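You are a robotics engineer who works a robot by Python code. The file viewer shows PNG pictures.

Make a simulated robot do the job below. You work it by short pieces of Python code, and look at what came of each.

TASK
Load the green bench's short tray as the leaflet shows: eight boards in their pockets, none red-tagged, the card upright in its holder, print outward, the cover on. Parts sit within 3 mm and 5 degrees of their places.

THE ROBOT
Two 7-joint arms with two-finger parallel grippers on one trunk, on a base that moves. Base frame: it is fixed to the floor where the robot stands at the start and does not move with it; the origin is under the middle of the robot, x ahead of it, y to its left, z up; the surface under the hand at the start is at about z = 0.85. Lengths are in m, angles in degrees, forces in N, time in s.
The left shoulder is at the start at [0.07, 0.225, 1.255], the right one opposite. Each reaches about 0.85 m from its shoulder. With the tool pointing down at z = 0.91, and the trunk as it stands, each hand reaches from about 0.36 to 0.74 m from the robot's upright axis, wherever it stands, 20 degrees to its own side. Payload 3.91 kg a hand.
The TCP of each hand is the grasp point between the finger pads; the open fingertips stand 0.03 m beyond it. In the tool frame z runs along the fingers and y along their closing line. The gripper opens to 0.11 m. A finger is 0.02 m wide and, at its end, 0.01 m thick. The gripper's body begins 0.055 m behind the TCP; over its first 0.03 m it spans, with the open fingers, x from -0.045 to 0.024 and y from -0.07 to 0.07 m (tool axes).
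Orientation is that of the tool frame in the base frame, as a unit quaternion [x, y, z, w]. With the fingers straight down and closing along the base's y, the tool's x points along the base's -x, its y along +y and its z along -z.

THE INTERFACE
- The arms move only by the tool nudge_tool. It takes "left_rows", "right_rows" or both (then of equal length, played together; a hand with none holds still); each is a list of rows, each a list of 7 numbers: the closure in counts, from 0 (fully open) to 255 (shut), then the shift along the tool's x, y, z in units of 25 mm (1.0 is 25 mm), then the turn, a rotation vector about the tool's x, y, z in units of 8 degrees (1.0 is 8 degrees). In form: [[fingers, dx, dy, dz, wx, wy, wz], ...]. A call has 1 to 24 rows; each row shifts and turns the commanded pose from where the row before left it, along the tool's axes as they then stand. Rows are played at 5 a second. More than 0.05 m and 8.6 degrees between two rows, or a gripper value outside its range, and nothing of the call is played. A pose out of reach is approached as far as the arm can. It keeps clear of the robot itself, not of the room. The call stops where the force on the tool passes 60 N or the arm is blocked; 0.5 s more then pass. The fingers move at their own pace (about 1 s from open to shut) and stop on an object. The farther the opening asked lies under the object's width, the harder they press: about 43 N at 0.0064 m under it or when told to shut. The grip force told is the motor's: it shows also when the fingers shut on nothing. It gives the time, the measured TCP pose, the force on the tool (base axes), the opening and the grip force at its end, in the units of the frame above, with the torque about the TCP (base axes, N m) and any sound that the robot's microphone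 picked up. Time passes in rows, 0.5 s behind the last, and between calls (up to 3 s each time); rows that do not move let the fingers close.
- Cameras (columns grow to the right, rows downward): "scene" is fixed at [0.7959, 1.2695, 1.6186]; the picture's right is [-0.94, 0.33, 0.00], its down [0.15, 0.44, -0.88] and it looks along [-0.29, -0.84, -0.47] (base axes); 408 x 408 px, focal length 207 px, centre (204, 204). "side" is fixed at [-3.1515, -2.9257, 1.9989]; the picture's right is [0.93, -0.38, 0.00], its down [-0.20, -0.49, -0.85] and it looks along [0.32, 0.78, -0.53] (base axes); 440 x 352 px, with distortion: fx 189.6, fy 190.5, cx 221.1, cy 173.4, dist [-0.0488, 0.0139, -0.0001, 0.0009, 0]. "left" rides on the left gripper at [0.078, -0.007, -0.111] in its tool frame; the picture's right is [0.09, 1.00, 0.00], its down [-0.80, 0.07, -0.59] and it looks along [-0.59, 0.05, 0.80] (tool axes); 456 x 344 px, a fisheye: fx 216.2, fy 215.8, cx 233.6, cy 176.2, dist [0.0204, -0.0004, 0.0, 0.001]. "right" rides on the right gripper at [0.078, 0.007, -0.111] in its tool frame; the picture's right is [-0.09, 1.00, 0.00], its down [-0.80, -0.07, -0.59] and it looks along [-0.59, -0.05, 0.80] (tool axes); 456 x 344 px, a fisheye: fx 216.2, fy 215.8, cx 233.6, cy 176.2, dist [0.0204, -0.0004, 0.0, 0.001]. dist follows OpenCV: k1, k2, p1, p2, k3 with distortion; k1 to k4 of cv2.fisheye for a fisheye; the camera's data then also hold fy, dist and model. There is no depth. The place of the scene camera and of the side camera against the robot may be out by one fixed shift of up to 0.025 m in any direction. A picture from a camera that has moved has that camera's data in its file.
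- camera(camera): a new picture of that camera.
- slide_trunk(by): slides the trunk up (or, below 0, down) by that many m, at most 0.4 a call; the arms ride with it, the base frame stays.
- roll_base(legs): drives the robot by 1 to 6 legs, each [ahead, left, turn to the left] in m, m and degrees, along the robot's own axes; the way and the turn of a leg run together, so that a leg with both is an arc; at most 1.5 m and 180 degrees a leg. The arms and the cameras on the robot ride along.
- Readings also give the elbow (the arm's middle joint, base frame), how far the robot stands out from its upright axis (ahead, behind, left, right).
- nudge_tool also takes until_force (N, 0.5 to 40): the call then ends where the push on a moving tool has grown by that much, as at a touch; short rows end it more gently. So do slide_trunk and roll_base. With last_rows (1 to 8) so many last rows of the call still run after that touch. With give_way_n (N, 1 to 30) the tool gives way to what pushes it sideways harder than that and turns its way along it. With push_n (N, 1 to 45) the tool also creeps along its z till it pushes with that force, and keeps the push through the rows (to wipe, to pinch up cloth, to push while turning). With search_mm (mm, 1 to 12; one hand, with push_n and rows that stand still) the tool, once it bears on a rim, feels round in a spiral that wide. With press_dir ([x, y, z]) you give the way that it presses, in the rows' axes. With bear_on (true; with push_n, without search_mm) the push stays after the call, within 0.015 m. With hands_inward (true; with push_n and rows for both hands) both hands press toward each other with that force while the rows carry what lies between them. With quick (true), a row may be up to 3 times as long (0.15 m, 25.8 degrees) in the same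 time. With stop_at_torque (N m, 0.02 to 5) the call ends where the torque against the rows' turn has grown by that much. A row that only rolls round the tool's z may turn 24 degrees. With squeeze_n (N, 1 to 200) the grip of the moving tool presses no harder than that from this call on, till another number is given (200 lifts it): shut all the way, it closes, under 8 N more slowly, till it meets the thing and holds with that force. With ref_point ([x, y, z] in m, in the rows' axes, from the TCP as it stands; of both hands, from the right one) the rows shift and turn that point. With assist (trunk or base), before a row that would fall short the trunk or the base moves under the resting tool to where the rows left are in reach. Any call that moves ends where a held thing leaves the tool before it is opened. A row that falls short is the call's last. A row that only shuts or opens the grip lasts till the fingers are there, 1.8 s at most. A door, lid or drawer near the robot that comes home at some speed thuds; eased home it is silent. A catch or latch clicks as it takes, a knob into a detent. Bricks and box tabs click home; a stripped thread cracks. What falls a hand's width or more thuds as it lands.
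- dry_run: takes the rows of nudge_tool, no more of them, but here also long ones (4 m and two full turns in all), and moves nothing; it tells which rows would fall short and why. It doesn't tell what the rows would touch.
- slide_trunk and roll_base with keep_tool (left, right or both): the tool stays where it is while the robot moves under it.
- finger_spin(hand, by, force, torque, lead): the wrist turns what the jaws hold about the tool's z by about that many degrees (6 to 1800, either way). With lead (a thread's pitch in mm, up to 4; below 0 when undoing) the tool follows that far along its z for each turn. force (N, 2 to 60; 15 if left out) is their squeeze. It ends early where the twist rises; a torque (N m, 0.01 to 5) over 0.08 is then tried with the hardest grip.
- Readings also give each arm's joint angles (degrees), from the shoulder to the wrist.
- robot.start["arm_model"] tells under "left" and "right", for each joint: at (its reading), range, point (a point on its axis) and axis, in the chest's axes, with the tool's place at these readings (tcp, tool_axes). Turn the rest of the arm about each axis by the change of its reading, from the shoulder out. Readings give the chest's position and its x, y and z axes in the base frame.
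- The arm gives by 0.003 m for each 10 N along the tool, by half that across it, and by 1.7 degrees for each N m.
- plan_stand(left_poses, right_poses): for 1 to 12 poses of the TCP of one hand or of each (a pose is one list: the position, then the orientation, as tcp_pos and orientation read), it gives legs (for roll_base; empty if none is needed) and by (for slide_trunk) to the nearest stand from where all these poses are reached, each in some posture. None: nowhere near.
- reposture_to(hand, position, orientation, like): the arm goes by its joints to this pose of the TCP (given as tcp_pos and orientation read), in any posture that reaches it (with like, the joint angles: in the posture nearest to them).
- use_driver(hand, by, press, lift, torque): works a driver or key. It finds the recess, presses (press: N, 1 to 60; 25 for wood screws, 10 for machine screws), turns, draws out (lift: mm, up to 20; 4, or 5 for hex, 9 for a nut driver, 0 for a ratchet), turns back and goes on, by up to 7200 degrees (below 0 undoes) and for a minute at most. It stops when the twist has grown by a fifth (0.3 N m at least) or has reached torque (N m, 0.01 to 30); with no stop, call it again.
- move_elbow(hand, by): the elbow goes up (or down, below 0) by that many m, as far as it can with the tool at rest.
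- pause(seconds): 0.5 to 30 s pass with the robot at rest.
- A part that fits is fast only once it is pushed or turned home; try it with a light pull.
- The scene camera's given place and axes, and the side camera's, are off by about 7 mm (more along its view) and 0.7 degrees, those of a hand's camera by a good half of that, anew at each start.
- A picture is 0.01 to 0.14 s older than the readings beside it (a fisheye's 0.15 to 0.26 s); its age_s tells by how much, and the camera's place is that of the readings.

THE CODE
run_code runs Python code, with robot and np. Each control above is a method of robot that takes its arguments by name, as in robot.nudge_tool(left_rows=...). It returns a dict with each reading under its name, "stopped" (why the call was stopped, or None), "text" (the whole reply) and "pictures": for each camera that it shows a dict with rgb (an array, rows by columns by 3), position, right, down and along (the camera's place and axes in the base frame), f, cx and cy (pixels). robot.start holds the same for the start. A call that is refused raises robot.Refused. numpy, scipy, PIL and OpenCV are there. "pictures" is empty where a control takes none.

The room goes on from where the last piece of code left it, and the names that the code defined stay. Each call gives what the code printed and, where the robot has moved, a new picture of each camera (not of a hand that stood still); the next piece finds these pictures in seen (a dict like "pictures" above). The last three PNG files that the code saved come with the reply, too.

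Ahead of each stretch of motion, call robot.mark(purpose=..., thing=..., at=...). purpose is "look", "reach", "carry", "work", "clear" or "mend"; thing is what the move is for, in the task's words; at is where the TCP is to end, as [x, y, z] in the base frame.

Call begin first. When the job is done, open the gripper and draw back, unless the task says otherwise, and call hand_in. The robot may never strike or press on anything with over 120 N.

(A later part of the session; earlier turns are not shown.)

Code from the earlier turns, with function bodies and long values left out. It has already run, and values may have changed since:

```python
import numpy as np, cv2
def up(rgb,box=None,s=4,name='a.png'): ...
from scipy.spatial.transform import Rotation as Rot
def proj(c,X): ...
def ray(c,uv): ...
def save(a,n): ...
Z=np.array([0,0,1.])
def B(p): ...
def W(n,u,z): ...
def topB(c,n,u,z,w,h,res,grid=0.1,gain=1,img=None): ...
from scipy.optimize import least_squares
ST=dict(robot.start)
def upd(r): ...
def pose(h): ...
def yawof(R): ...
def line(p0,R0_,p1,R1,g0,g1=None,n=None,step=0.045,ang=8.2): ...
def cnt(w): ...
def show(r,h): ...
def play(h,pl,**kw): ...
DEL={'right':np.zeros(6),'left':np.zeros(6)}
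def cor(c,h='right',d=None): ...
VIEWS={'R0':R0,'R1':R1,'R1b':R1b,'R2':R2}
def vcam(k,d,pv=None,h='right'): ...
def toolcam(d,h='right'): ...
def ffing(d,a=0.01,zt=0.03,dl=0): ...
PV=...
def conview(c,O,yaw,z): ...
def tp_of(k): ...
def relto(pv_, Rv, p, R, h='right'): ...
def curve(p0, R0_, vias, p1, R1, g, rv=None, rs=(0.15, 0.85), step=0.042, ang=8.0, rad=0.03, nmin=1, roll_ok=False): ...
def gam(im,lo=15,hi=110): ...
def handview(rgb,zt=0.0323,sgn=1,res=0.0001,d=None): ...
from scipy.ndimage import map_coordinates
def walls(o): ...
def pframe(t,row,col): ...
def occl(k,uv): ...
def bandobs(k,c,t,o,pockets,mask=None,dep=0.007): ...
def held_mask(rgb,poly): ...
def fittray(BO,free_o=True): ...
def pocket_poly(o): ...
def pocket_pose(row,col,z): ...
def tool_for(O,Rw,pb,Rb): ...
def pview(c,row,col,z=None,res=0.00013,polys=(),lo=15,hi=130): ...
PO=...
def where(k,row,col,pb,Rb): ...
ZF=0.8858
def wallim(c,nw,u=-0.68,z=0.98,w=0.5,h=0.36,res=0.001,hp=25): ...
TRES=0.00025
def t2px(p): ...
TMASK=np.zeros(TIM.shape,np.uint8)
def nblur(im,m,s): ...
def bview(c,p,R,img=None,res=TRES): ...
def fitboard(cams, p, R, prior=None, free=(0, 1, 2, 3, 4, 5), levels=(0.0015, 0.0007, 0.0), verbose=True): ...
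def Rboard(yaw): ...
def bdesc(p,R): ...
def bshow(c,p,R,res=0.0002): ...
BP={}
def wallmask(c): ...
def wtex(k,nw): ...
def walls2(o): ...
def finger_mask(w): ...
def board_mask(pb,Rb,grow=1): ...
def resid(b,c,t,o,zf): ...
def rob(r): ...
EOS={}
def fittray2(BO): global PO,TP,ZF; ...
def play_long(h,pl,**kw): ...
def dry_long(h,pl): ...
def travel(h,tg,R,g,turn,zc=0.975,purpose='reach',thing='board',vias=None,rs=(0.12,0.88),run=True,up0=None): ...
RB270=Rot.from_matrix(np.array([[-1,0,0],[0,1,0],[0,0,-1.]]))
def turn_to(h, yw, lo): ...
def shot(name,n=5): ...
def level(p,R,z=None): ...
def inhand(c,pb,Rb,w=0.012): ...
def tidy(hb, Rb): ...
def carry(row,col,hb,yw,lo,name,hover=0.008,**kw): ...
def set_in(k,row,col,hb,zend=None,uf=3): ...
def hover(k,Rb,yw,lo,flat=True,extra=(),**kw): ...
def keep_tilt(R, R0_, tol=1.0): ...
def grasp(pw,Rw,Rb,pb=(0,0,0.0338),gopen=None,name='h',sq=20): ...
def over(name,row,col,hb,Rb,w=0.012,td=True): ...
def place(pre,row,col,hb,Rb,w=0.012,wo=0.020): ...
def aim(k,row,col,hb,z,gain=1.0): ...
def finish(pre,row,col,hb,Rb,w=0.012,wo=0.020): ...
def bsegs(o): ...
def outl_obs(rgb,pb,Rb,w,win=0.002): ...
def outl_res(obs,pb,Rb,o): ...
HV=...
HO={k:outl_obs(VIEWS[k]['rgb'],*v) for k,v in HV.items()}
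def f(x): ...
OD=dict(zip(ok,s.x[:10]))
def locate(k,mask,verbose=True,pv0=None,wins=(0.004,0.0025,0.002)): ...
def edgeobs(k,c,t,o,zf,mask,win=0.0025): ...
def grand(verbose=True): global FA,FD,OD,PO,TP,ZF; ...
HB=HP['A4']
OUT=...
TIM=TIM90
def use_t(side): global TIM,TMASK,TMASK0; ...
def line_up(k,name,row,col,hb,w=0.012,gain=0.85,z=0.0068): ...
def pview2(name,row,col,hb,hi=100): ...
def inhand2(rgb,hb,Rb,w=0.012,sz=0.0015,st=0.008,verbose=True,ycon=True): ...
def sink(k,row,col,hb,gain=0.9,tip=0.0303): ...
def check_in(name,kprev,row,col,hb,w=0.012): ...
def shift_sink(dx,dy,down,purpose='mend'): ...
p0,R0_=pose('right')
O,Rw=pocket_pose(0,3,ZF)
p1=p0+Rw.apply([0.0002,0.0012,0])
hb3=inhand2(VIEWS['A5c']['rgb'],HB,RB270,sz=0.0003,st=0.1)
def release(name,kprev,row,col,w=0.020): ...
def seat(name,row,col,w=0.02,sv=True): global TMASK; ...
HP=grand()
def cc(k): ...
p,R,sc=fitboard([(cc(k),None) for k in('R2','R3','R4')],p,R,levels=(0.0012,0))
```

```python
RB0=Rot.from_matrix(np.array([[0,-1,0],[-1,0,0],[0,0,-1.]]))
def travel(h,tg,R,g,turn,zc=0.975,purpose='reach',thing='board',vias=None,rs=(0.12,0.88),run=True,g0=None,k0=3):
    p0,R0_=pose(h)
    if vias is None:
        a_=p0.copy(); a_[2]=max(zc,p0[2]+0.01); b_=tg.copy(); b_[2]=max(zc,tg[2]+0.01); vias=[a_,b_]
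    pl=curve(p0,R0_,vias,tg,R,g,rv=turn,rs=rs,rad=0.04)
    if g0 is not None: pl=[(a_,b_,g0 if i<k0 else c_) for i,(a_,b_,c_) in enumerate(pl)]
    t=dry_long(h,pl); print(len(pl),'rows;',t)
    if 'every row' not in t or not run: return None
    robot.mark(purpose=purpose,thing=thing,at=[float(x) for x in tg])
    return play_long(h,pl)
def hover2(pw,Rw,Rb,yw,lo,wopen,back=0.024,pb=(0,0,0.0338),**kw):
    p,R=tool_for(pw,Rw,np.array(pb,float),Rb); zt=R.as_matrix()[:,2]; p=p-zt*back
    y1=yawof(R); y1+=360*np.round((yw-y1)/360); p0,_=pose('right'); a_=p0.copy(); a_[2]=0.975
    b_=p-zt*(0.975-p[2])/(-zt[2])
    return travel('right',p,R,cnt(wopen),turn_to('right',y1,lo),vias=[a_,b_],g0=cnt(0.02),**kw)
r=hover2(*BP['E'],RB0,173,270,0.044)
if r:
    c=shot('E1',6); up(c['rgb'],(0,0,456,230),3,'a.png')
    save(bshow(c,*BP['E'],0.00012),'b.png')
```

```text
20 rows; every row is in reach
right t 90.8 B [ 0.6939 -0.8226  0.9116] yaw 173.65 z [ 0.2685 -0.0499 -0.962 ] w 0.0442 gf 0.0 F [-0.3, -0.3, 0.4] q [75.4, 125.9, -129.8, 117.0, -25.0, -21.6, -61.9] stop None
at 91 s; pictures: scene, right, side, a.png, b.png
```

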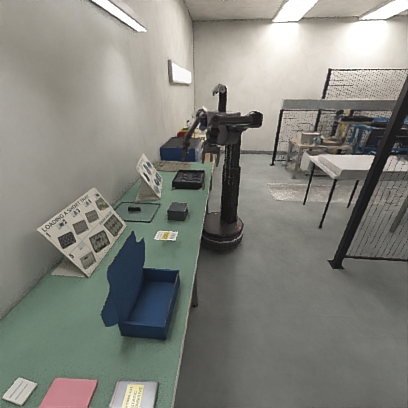

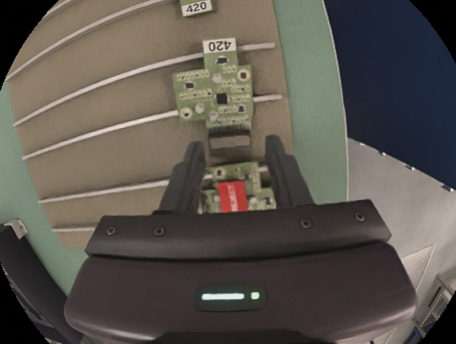

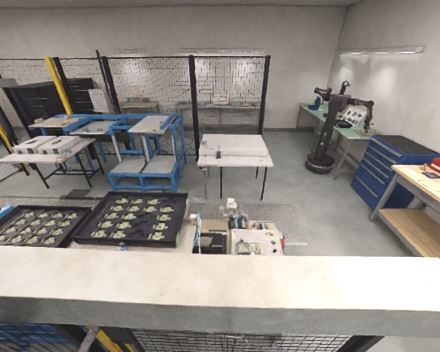

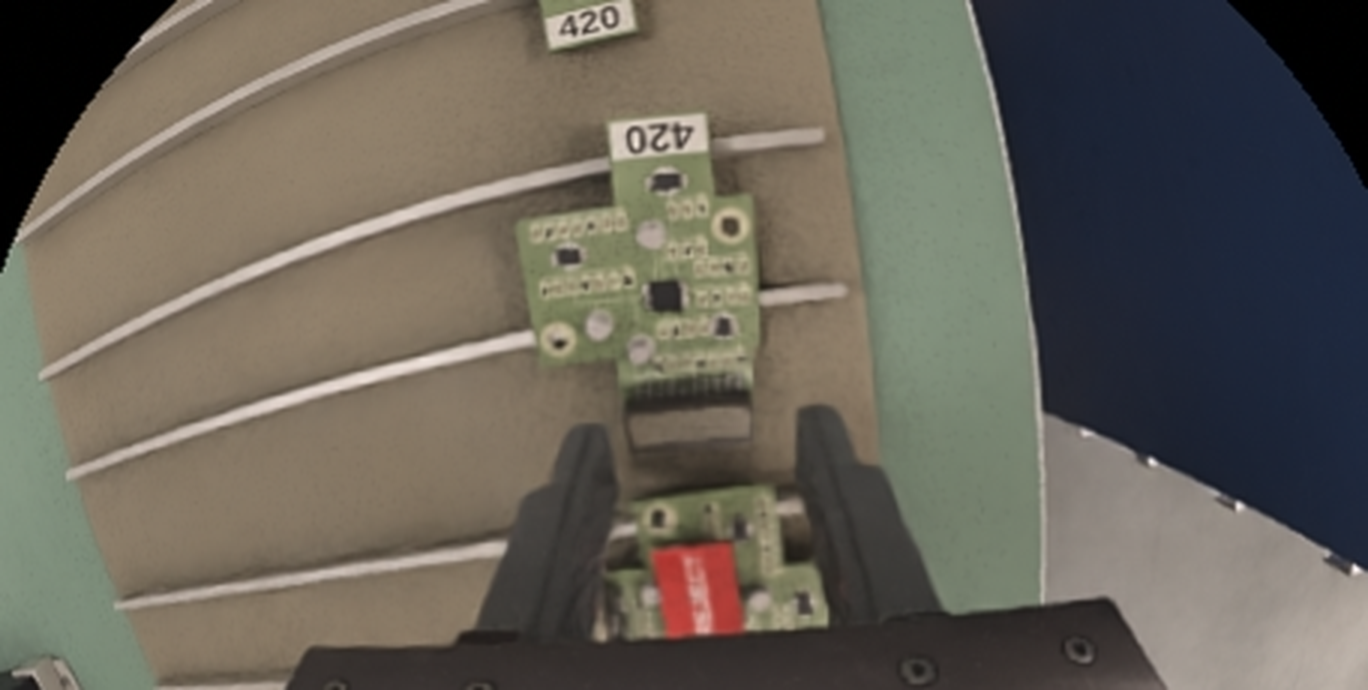

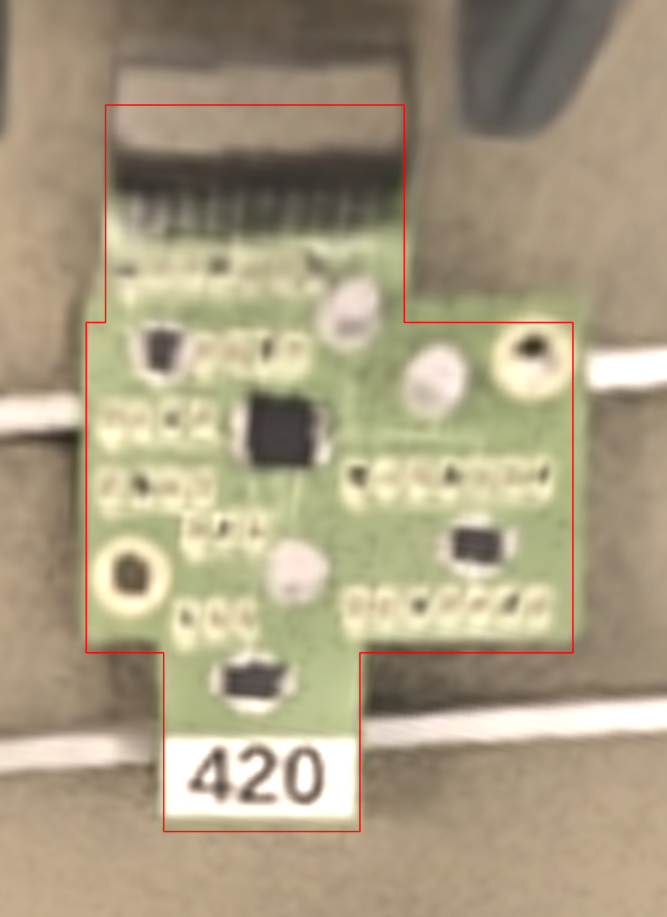

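```python
use_t(90); fm=finger_mask(0.044)
p,R,sc=fitboard([(cc('E1'),fm)],*BP['E']); print('E1 alone',bdesc(p,R),sc); E_a=(p,R)
p,R,sc=fitboard([(cc('E1'),fm),(cc('D1'),finger_mask(0.02)),(cc('D2'),finger_mask(0.02))],*E_a,levels=(0.001,0)); print('joint',bdesc(p,R),sc); E_j=(p,R)
def outl_obs_w(c,pb,Rb,mk,win=0.002):
    f_=c['rgb'].astype(np.float32); G=(f_[...,1]-f_[...,0])*1.0+0.25*(f_[...,1]-f_[...,2]); out=[]; M=Rb.as_matrix(); Gb=f_[...,1]
    for si,(x0,y0,x1,y1,nx,ny) in enumerate(bsegs(OD)):
        L=np.hypot(x1-x0,y1-y0); m=max(1,int(round(L/0.009)))
        for j in range(m):
            tt=(j+np.linspace(0,1,7))/m; s_=np.linspace(-win-.001,win+.001,61)
            Q=np.stack([(x0+(x1-x0)*tt)[:,None]+nx*s_,(y0+(y1-y0)*tt)[:,None]+ny*s_,np.zeros((7,61))],-1)
            uv=proj(c,pb+Q@M.T)
            if uv[...,1].min()<2 or map_coordinates(mk.astype(float),[uv[...,1],uv[...,0]],order=1).max()>0: continue
            pr=map_coordinates(Gb if si==6 else G,[uv[...,1],uv[...,0]],order=3).mean(0); gr=-np.gradient(cv2.GaussianBlur(pr[None],(0,0),2)[0]); i=int(np.argmax(gr[5:-5]))+5
            if i in(5,55) or pr[max(0,i-12):i].max()-pr[i:i+12].min()<10: continue
            di=0.5*(gr[i-1]-gr[i+1])/(gr[i-1]-2*gr[i]+gr[i+1]); q=Q[3,30]+np.array([nx,ny,0])*(s_[i]+di*(s_[1]-s_[0]))
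            out.append((si,proj(c,pb+M@q)))
    return out
def outl_res_w(c,obs,pb,Rb,o):
    M=Rb.as_matrix(); cb=M.T@(c['position']-pb); sg=bsegs(o); r=[]
    for si,uv in obs:
        d_=M.T@ray(c,uv); x0,y0,_,_,nx,ny=sg[si]; facing=((cb[0]-x0)*nx+(cb[1]-y0)*ny)>0 and si!=6
        q=cb+d_*((-o['th'] if facing else 0)-cb[2])/d_[2]; r.append((q[0]-x0)*nx+(q[1]-y0)*ny)
    return np.array(r)
def fit_outline(views,p,R,st=0.03,sp=0.004):
    # views: (name, mask); each view after the first gets its own reading error
    x=np.zeros(6+3*(len(views)-1)); piv=np.array([0.005,-0.045,0])
    def ps(x): Rn=R*Rot.from_rotvec(x[3:6]); return p+R.apply(piv+x[:3])-Rn.apply(piv),Rn
    for win in(0.003,0.002):
        pc,Rc=ps(x); off=np.r_[np.zeros((1,3)),x[6:].reshape(-1,3)]; ob=[outl_obs_w(cc(k),pc+off[i],Rc,m,win) for i,(k,m) in enumerate(views)]; cs=[cc(k) for k,_ in views]
        def f(y):
            pc,Rc=ps(y); off=np.r_[np.zeros((1,3)),y[6:].reshape(-1,3)]
            return np.concatenate([rob(outl_res_w(cs[i],ob[i],pc+off[i],Rc,OD)/0.00025) for i in range(len(views))]+[y[:3]/sp,y[3:6]/st,y[6:]/0.0015])
        s=least_squares(f,x,x_scale=0.001); x=s.x
    sd=np.sqrt(np.diag(np.linalg.inv(s.jac.T@s.jac))); pc,Rc=ps(x)
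    print('outline',bdesc(pc,Rc),[len(o) for o in ob],'sd',np.round(sd[:3]*1000,1),np.round(np.degrees(sd[3:6]),1),'rms',round(float(np.sqrt(np.mean(s.fun**2))),2),np.round(B(x[6:].reshape(-1,3))*1000,1).tolist())
    return pc,Rc
E_o=fit_outline([('E1',fm)],*E_a)
E_o2=fit_outline([('E1',fm),('D1',finger_mask(0.02)),('D2',finger_mask(0.02))],*E_a)
def bshow2(c,p,R,res=0.00015):
    im=bshow(c,p,R,res); M=R.as_matrix(); box=np.array([(x,y,0.0085) for x,y in[(-.0163,-.006),(.0163,-.006),(.0163,.006),(-.0163,.006)]])
    cb=M.T@(c['position']-p); q=cb+(box-cb)*(cb[2]/(cb[2]-box[:,2]))[:,None]
    cv2.polylines(im,[np.round(((t2px(q[:,:2])+.5)*TRES/res-.5)*16).astype(np.int32)],True,(0,80,255),1,cv2.LINE_AA,4); return im
save(np.hstack([bshow2(cc('E1'),*E_a),bshow2(cc('E1'),*E_o2),bshow2(cc('D1'),*E_o2)]),'b.png')
```

```text
E1 alone con [ 0.7053 -0.8221  0.8639] yaw 173.00  pitch(con up) -14.8 roll(lobe up) 2.4 [0.87]
joint con [ 0.7059 -0.8215  0.8637] yaw 172.93  pitch(con up) -13.7 roll(lobe up) 0.5 [0.68, 0.72, 0.77]
outline con [ 0.7053 -0.8223  0.8649] yaw 172.63  pitch(con up) -14.8 roll(lobe up) 0.9 [18] sd [0.1 0.2 0.7] [1.2 1.3 0.2] rms 1.05 []
outline con [ 0.7052 -0.8224  0.866 ] yaw 172.93  pitch(con up) -13.2 roll(lobe up) 0.2 [19, 11, 11] sd [0.1 0.1 0.4] [0.6 0.7 0.2] rms 0.96 [[0.5, 1.5, 0.3], [0.6, 1.7, -1.6]]
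at 91 s; pictures: b.png
```

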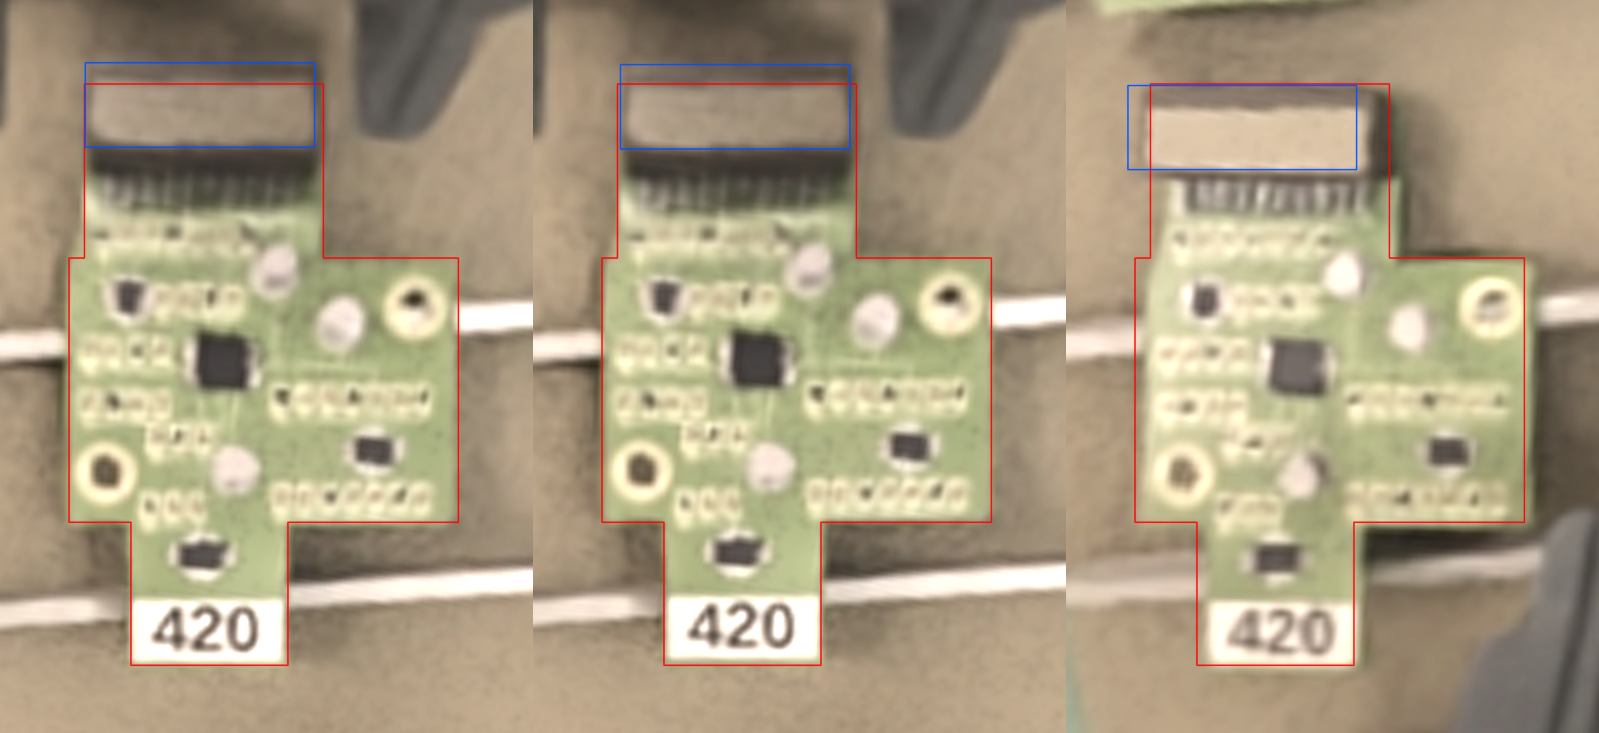

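```python
RwE=Rboard(172.8)*Rot.from_euler('x',-14.5,degrees=True)*Rot.from_euler('y',-0.5,degrees=True); pwE=W(0.7053,-0.8222,0.8642); print(bdesc(pwE,RwE))
def grasp2(pw,Rw,Rb,wopen,pb=(0,0,0.0340),name='h',sq=20):
    gopen=cnt(wopen); pb=np.array(pb,float); p,R=tool_for(pw,Rw,pb,Rb); p0,R0_=pose('right'); R=keep_tilt(R,R0_); p=pw-R.apply(pb); zt=R.as_matrix()[:,2]
    pm=p-zt*0.011; pl=line(p0,R0_,pm,R,gopen,n=2)+line(pm,R,p,R,gopen,n=2)
    robot.mark(purpose='reach',thing='board',at=[float(x) for x in p])
    r=play('right',pl,until_force=4)
    c=shot(name+'2',4); tc=toolcam(DEL['right']); tc['rgb']=c['rgb']
    p,R,sc=fitboard([(tc,finger_mask(wopen))],pb,Rb,levels=(0.001,0.0))
    print('under hand mm',np.round(p*1000,1),'deg',np.round(np.degrees((Rb.inv()*R).as_rotvec()),2),sc); save(bshow2(tc,p,R),'b.png')
    up(c['rgb'],(150,30,320,200),7,'a.png'); return r,(p,R)
def shut(name,sq=20):
    r=upd(robot.nudge_tool(right_rows=[[255,0,0,0,0,0,0]],squeeze_n=sq)); show(r,'right'); return shot(name,4)
r,hb=grasp2(pwE,RwE,RB0,0.044,pb=(0,0.0004,0.034),name='E')
if not r['stopped'] and 0.0315<hb[0][2]<0.0358 and abs(hb[0][0])<0.003 and abs(hb[0][1])<0.003:
    c=shut('E3'); HB=inhand(c,hb[0]*[1,0,1],RB0,ST['right_width']); up(c['rgb'],(150,30,320,200),7,'a.png')
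```

```text
con [ 0.7053 -0.8222  0.8642] yaw 172.80  pitch(con up) -14.5 roll(lobe up) 0.5
right t 92.7 B [ 0.6953 -0.8188  0.898 ] yaw 172.56 z [ 0.2493 -0.031  -0.9679] w 0.0442 gf 0.2 F [1.0, -0.2, 0.0] q [76.8, 122.8, -132.4, 114.5, -24.1, -20.4, -59.6] stop None
under hand mm [ 3.3  2.6 34.8] deg [-0.79 -2.19  0.52] [0.87]
at 93 s; pictures: scene, right, side, b.png, a.png
```

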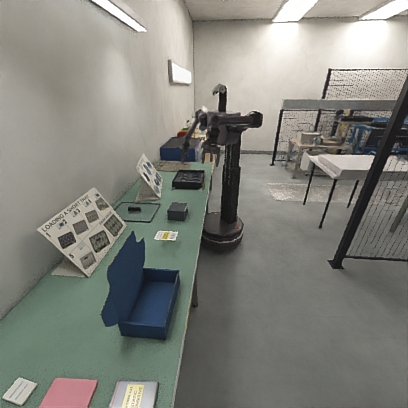

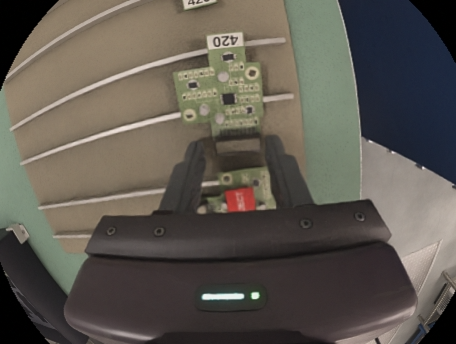

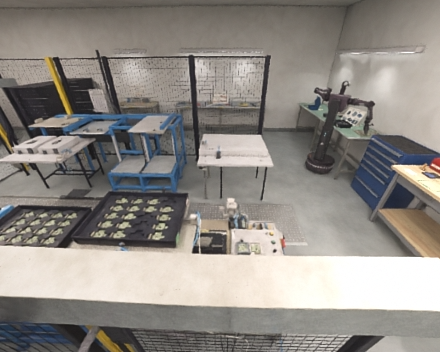

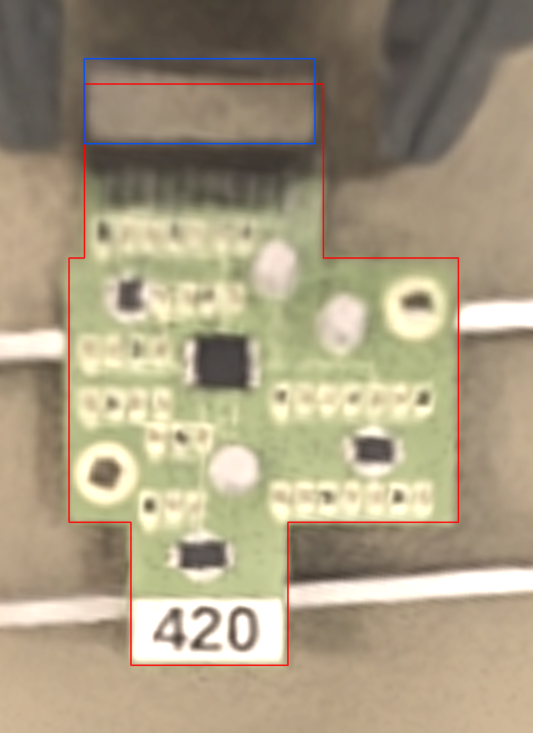

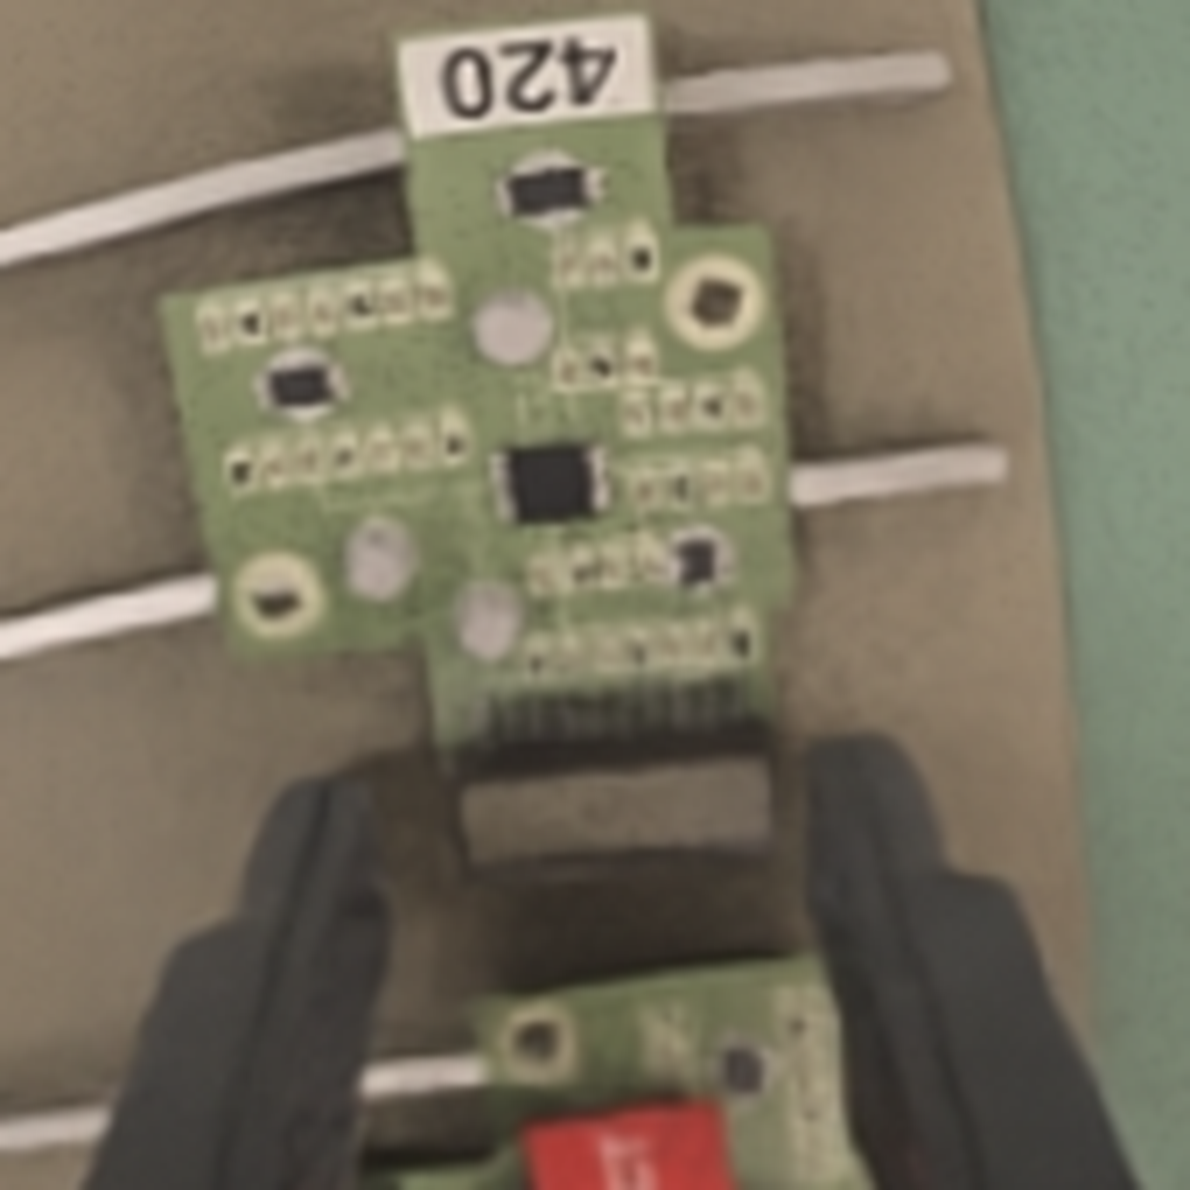

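```python
go_=cnt(0.044)
r=upd(robot.nudge_tool(right_rows=[[go_,0.0024/0.025,0.0021/0.025,0.0012/0.025,0,0,0],[go_,0,0,0,0,0,0],[255,0,0,0,0,0,0]],squeeze_n=20)); show(r,'right')
c=shot('E3',5); HB=inhand(c,np.array([0.0008,0,0.0336]),RB0,ST['right_width']); up(c['rgb'],(150,30,320,200),7,'a.png')
```

```text
right t 94.7 B [ 0.699  -0.8213  0.8975] yaw 172.36 z [ 0.2524 -0.0248 -0.9673] w 0.0332 gf 16.4 F [0.6, 0.5, 0.3] q [76.6, 122.8, -132.1, 113.9, -23.9, -19.4, -59.8] stop None
in hand mm [ 2.4 -0.  34.4] deg [-0.79 -2.81  0.06] [0.86]
at 95 s; pictures: scene, right, side, b.png, a.png
```

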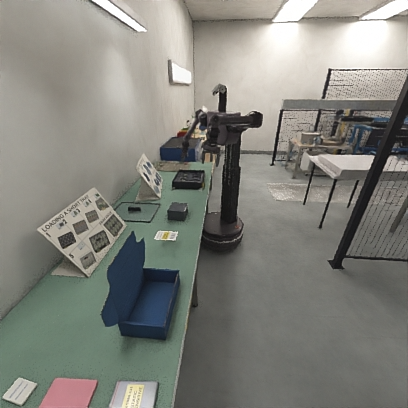

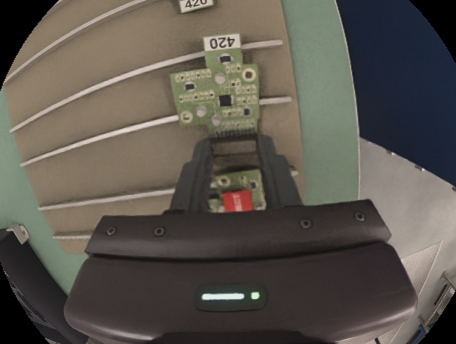

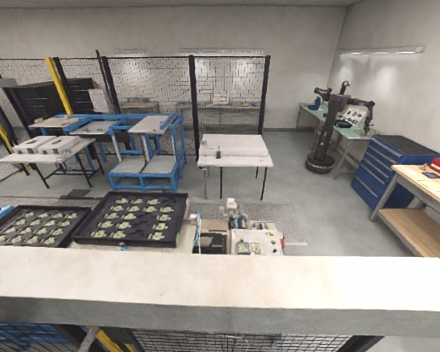

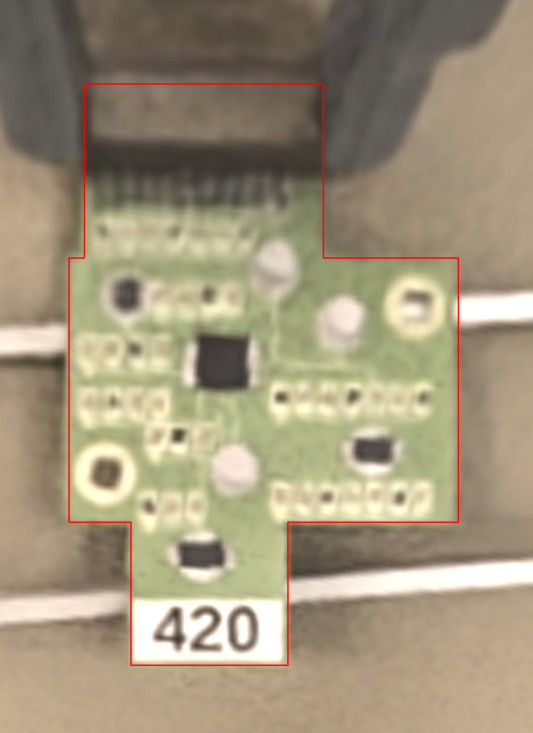

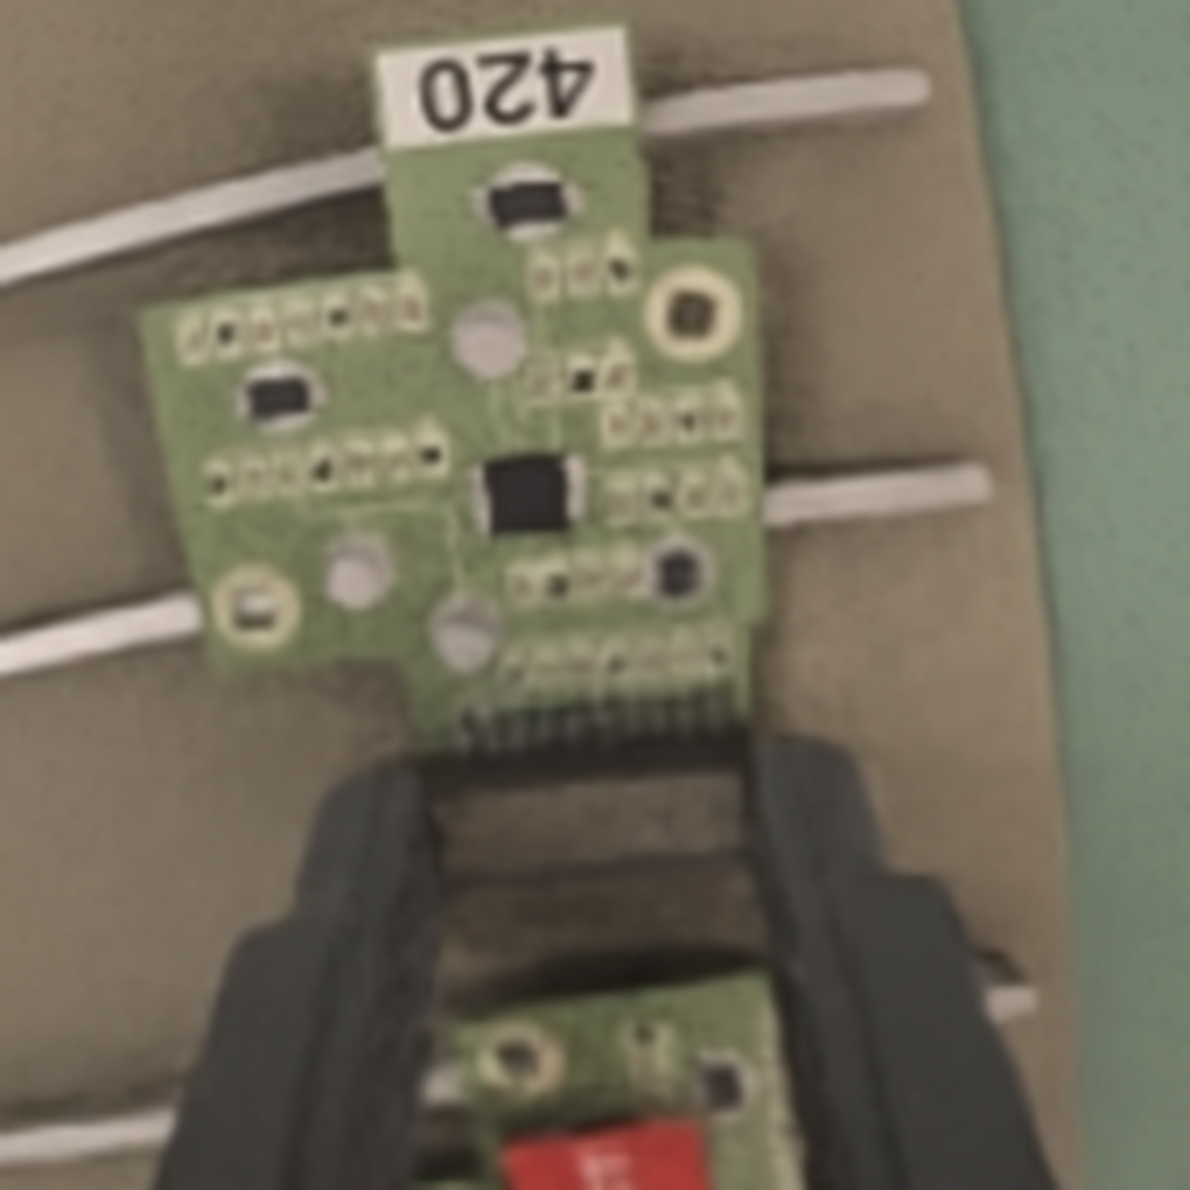

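```python
HB=(np.array([0.0022,0,0.0344]),RB0*Rot.from_euler('x',-0.5,degrees=True))
r=carry(1,1,HB,360,173,'E4',hover=0.012,rs=(0.10,0.88))
if r:
    c=cor(VIEWS['E4']); up(gam(c['rgb'],15,150).astype(np.uint8),(0,0,456,230),3,'a.png')
    HB=inhand2(c['rgb'],HB,RB0,w=0.0332,st=0.02,ycon=True)
    tc=toolcam(DEL['right']); tc['rgb']=c['rgb']; save(bshow2(tc,*HB),'b.png')
    EOS['E4']=locate('E4',finger_mask(0.0332)|board_mask(*HB)); where('E4',1,1,*HB); print([(b['row'],b['col'],b['wi']) for b in EOS['E4']])
    c=cc('E4'); save(np.hstack([pview(c,1,k,polys=[(pocket_poly(PO),(255,0,0))],hi=110,res=0.0002) for k in(2,1,0)]),'c.png')
```

```text
29 rows; every row is in reach
right t 101.5 B [ 0.5068 -0.3244  0.9329] yaw 0.75 z [ 0.0095 -0.0061 -0.9999] w 0.0332 gf 16.7 F [-0.1, -1.6, -0.1] q [82.8, 20.0, -114.4, 106.5, -66.4, -14.3, -141.6] stop None
outline in hand mm [ 2.35  0.15 34.11] deg [-0.62 -0.49 -0.15] 18 rms 0.9
E4 edges 24 nx 14 shift [-2.3 -0.9  1.3] [-0.08 -0.07 -0.04] sd [0.2 0.2 0.2] rms 0.51
board in pocket frame mm [-0.01 -5.86  8.85] deg [-0.14 -0.77  0.25]
[(0, 0, 5), (0, 2, 0), (0, 2, 2), (0, 3, 0), (0, 3, 2), (1, 0, 3), (1, 0, 4), (1, 0, 5), (1, 0, 8), (1, 0, 9), (1, 0, 10), (1, 1, 8), (1, 2, 0), (1, 2, 1), (1, 2, 2), (1, 2, 8), (1, 2, 9), (1, 2, 10), (1, 3, 0), (1, 3, 1), (1, 3, 2), (1, 3, 8), (1, 3, 9), (1, 3, 10)]
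at 101 s; pictures: scene, right, side, a.png, b.png, c.png
```

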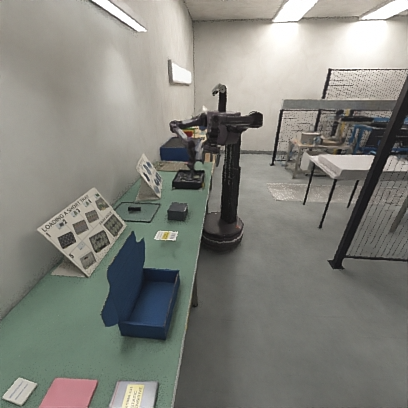

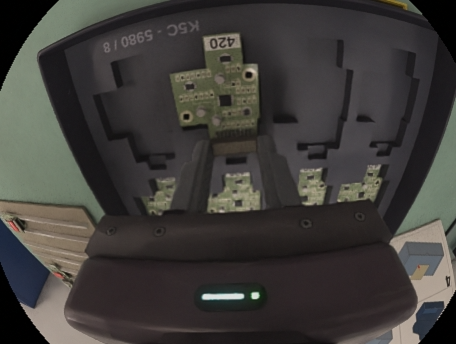

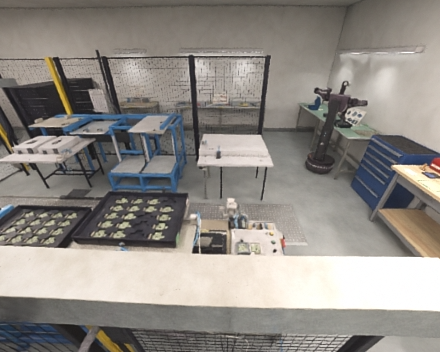

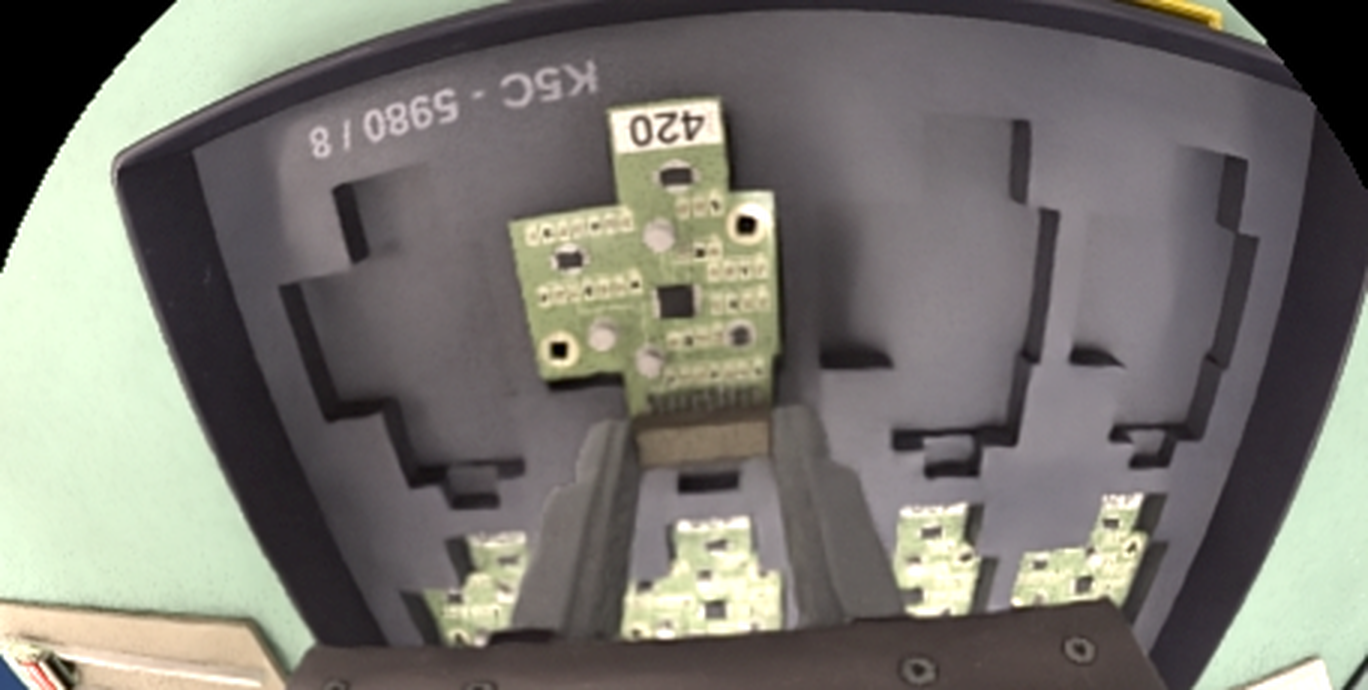

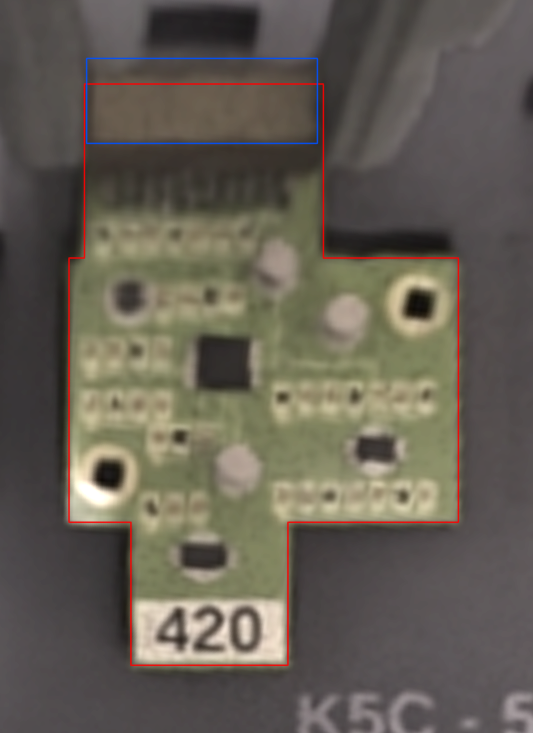

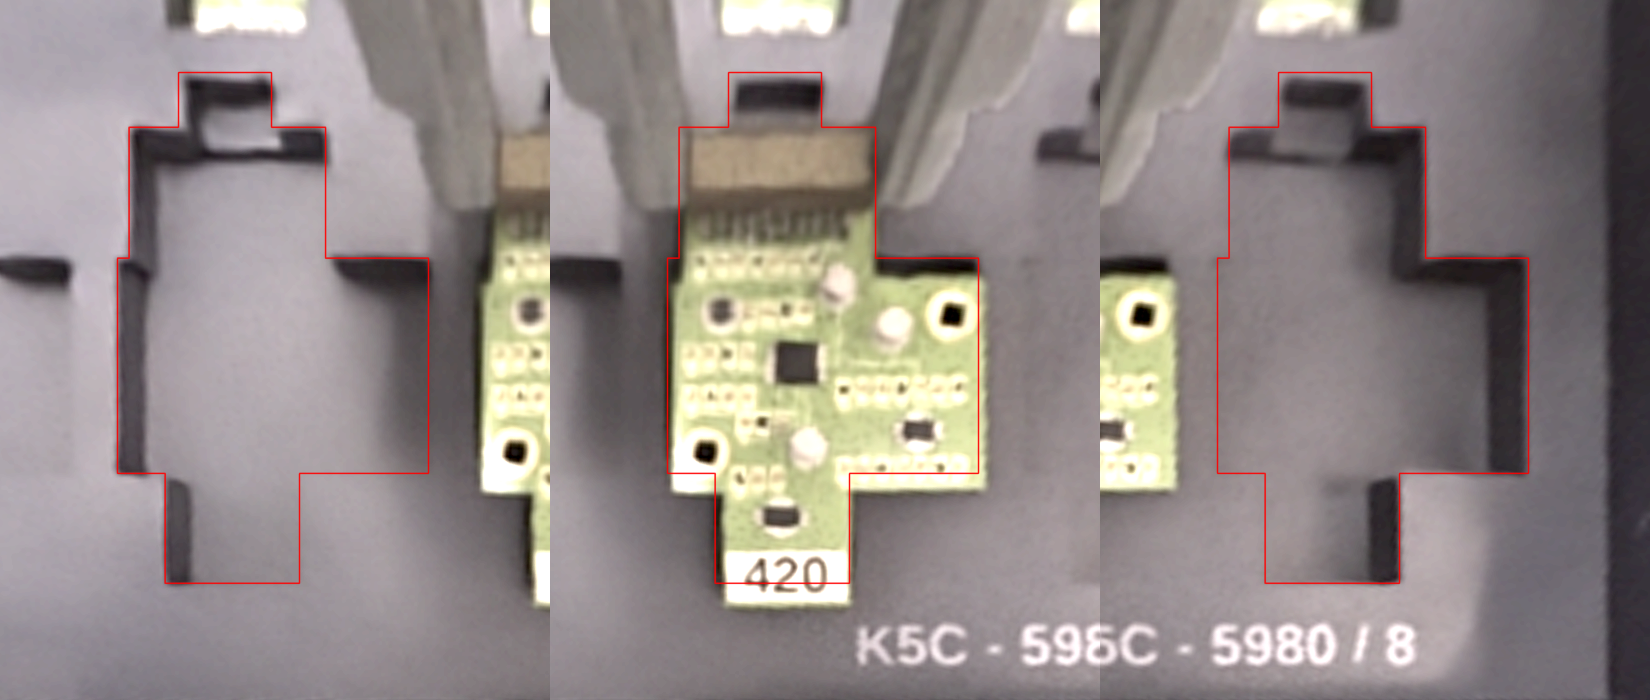

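```python
HV['E4']=(HB[0].copy()*[1,0,1],RB0,0.0332); HO['E4']=outl_obs(VIEWS['E4']['rgb'],*HB,0.0332)
HP=grand(); HB=inhand2(VIEWS['E4']['rgb'],HP['E4'],RB0,w=0.0332,st=0.02); where('E4',1,1,*HB)
for k,h,rc in [('R8','R6',(0,0)),('D5','D4',(0,1)),('B5','B4',(0,2)),('A5','A4',(0,3)),('A5b','A4',(0,3)),('A5c','A4',(0,3))]:
    print(k,end=' '); where(k,*rc,*HP[h])
BIAS=np.zeros(3)
e,a_=line_up('E4','E4b',1,1,HB,w=0.0332,gain=0.9)
save(pview2('E4b',1,1,HB,hi=130),'a.png')
```

```text
d mm [ 0.55 -0.   -0.85] [0.42 0.24 0.7 ] deg [-0.1  -0.14  0.15] [0.06 0.07 0.1 ] [0.00857025 0.0014787 ] rms 0.5453747706852667
{'n0': 0.6223, 'u0': -0.3952, 'yaw': 0.5063, 'zm': 0.8834, 'pu': 0.0719, 'pn': 0.1119}
{'xl': -0.0213, 'xl2': -0.019, 'xr': 0.0405, 'xr2': 0.02, 'xtl': -0.0118, 'xtr': 0.0149, 'ye': 0.0097, 'ylt': -0.0162, 'ylb': -0.0599, 'yt': -0.0818}
{'xl': -0.0198, 'xl2': -0.0175, 'xr': 0.0389, 'xr2': 0.0186, 'xtl': -0.0105, 'xtr': 0.0133, 'ylt': -0.0185, 'ylb': -0.0583, 'yt': -0.0796, 'th': 0.0008}
ZF 0.8889485318106239
A4 [-1.2  0.6  1. ] [ 0.03  0.13 -0.08] | A4b [-1.2  0.6  0.8] [ 0.07  0.11 -0.03] | A5 [ 0.3  0.1 -0.5] [-0.02 -0.06 -0.03] | A5b [-0.8  0.2  0.8] [ 0.06  0.07 -0.03] | A5c [-0.9  0.9  0.3] [ 0.02  0.08 -0.07] | A6 [-0.6 -0.5 -0.6] [-0.05 -0.14  0.01] | B4 [ 0.7 -0.   0.1] [ 0.06 -0.04 -0.02] | B4b [ 2.  -1.1 -0.9] [-0.11 -0.04 -0.09] | B5 [ 0.1 -0.5 -0.1] [-0.17 -0.04 -0.06] | B6 [-0.3 -0.6 -0.4] [0.   0.06 0.01] | D4 [-0.8 -0.7  0.5] [-0.02  0.07  0.24] | D5 [ 1.1  0.1 -1.1] [-0.03 -0.04  0.09] | D6 [ 1.6  0.1 -0.2] [ 0.03 -0.05 -0.06] | E4 [-1.5 -0.8  1.1] [-0.04 -0.05 -0.02] | R0 [ 1.2  0.5 -0.4] [ 0.07 -0.09  0.03] | R1 [-1.8  1.3  0.5] [ 0.1   0.07 -0.01] | R1b [-0.4 -0.2 -0.7] [-0.02  0.14  0.21] | R2 [ 0.  0. -1.] [ 0.   -0.07  0.04] | R3 [ 0.2 -0.5  0.6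] [-0.05 -0.13 -0.15] | R6 [1.2 1.3 0.9] [ 0.08  0.11 -0.06] | R7 [ 0.4  0.3 -0.1] [ 0.01 -0.12  0.07] | R8 [ 0.4 -0.8  0.1] [-0.    0.03  0.01] | R9 [ 0.2 -0.4 -0.5] [ 0.03  0.01 -0.01] | 
R6 [ 0.32  0.   31.75] [-0.03 -0.08  0.09]
D4 [-1.29  0.   32.92] [ 0.04  0.05 -0.02]
B4 [-3.19 -0.05 34.03] [-0.11 -0.01 -0.5 ]
A4 [ 2.28 -0.08 30.02] [-0.24  0.    0.  ]
E4 [ 2.37  0.05 34.01] [-0.04 -0.13 -0.09]
outline in hand mm [ 2.38  0.2  34.78] deg [-0.51 -1.13  0.01] 19 rms 0.81
board in pocket frame mm [-0.05 -5.41  7.79] deg [-0.05 -1.39  0.43]
R8 board in pocket frame mm [-1.03  0.62 -4.11] deg [-0.02 -0.34  0.64]
D5 board in pocket frame mm [-0.05 -0.59 -5.09] deg [-0.14 -0.29  0.37]
B5 board in pocket frame mm [ 0.56 -1.36 -6.74] deg [-0.01  0.01  0.45]
A5 board in pocket frame mm [0.25 1.22 4.11] deg [-0.17  0.19  0.08]
A5b board in pocket frame mm [-0.97 -0.59  0.71] deg [-0.58  0.03 -0.34]
A5c board in pocket frame mm [-1.19  1.43 -2.02] deg [-0.38  0.24 -0.28]
right t 102.9 B [ 0.5129 -0.3256  0.9318] yaw 0.38 z [ 0.0083  0.0182 -0.9998] w 0.0332 gf 16.8 F [-0.5, -0.1, -0.6] q [82.9, 21.9, -114.6, 107.6, -64.9, -15.5, -142.4] stop None
E4b edges 23 nx 14 shift [-1.   0.1 -0.7] [ 0.11 -0.07 -0.  ] sd [0.2 0.2 0.2] rms 0.42
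board in pocket frame mm [ 0.11 -0.53  6.  ] deg [-0.1   0.12 -0.11]
at 103 s; pictures: scene, right, side, a.png
```

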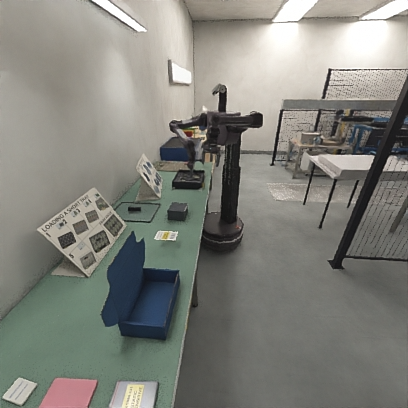

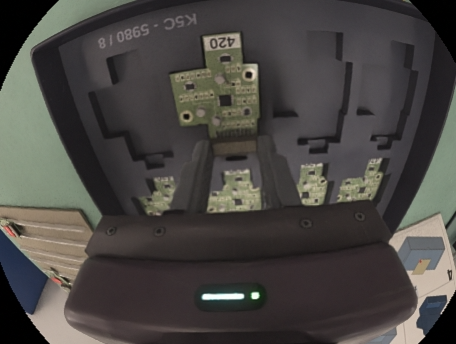

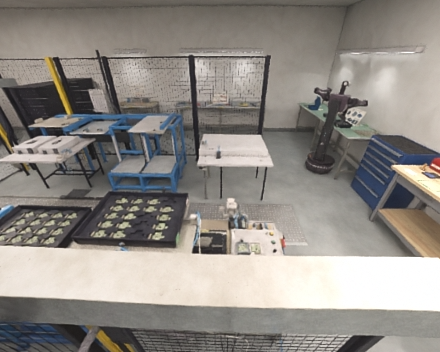

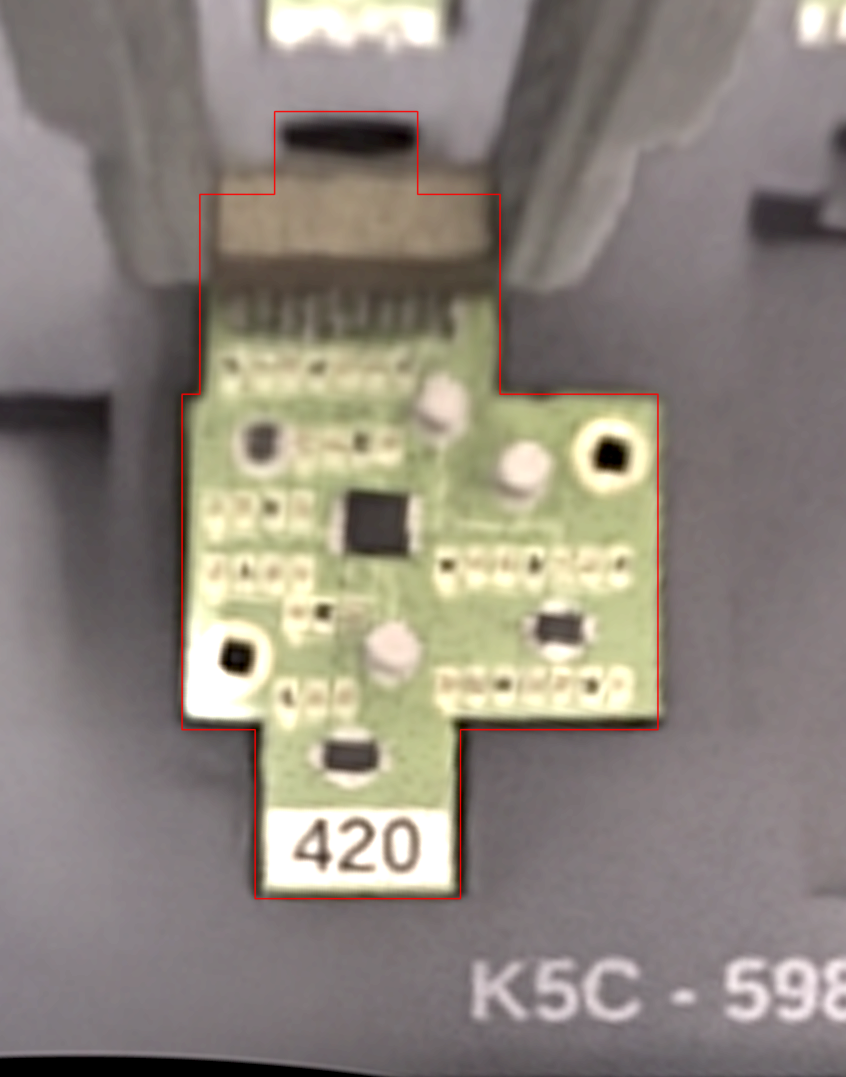

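```python
r=sink('E4b',1,1,HB,gain=0.8,tip=0.0312); e,a_=check_in('E5','E4b',1,1,HB,w=0.0332); h2=inhand2(VIEWS['E5']['rgb'],HB,RB0,w=0.0332,sz=0.0004,st=0.1); e2,a2=where('E5',1,1,*h2)
if e2[2]<0.0 and np.abs(a2).max()<2.2:
    use_t(90); _=release('E6','E5',1,1,w=0.042)
```

```text
right t 104.7 B [ 0.514  -0.3234  0.9202] yaw 0.38 z [ 0.0083  0.0182 -0.9998] w 0.0332 gf 16.9 F [0.4, 0.1, -0.2] q [81.8, 21.4, -115.4, 105.8, -63.7, -16.0, -143.7] stop None
E5 edges 23 nx 14 shift [-0.6 -2.2  0.3] [ 0.04 -0.12  0.09] sd [0.2 0.2 0.2] rms 0.49
board in pocket frame mm [-0.31  1.24 -3.7 ] deg [-0.12  0.09 -0.1 ]
outline in hand mm [ 2.62  0.4  34.82] deg [-0.53 -0.97  0.21] 19 rms 0.89
board in pocket frame mm [-0.51  1.01 -3.75] deg [-0.14  0.25  0.11]
right t 105.7 B [ 0.5131 -0.323   0.9213] yaw 0.38 z [ 0.0146  0.0175 -0.9997] w 0.042 gf 0.0 F [-0.9, -0.6, -0.7] q [81.8, 21.1, -115.5, 105.8, -63.9, -16.4, -143.3] stop None
E6 edges 27 nx 15 shift [-1.4 -0.5 -0.8] [-0.02 -0.04  0.12] sd [0.1 0.2 0.2] rms 0.52
seat 1 1 mm [-0.2  1.2 -2.3] deg [-0.8 -0.5  0. ] [0.85]
at 106 s; pictures: scene, right, side, a.png, c.png
```

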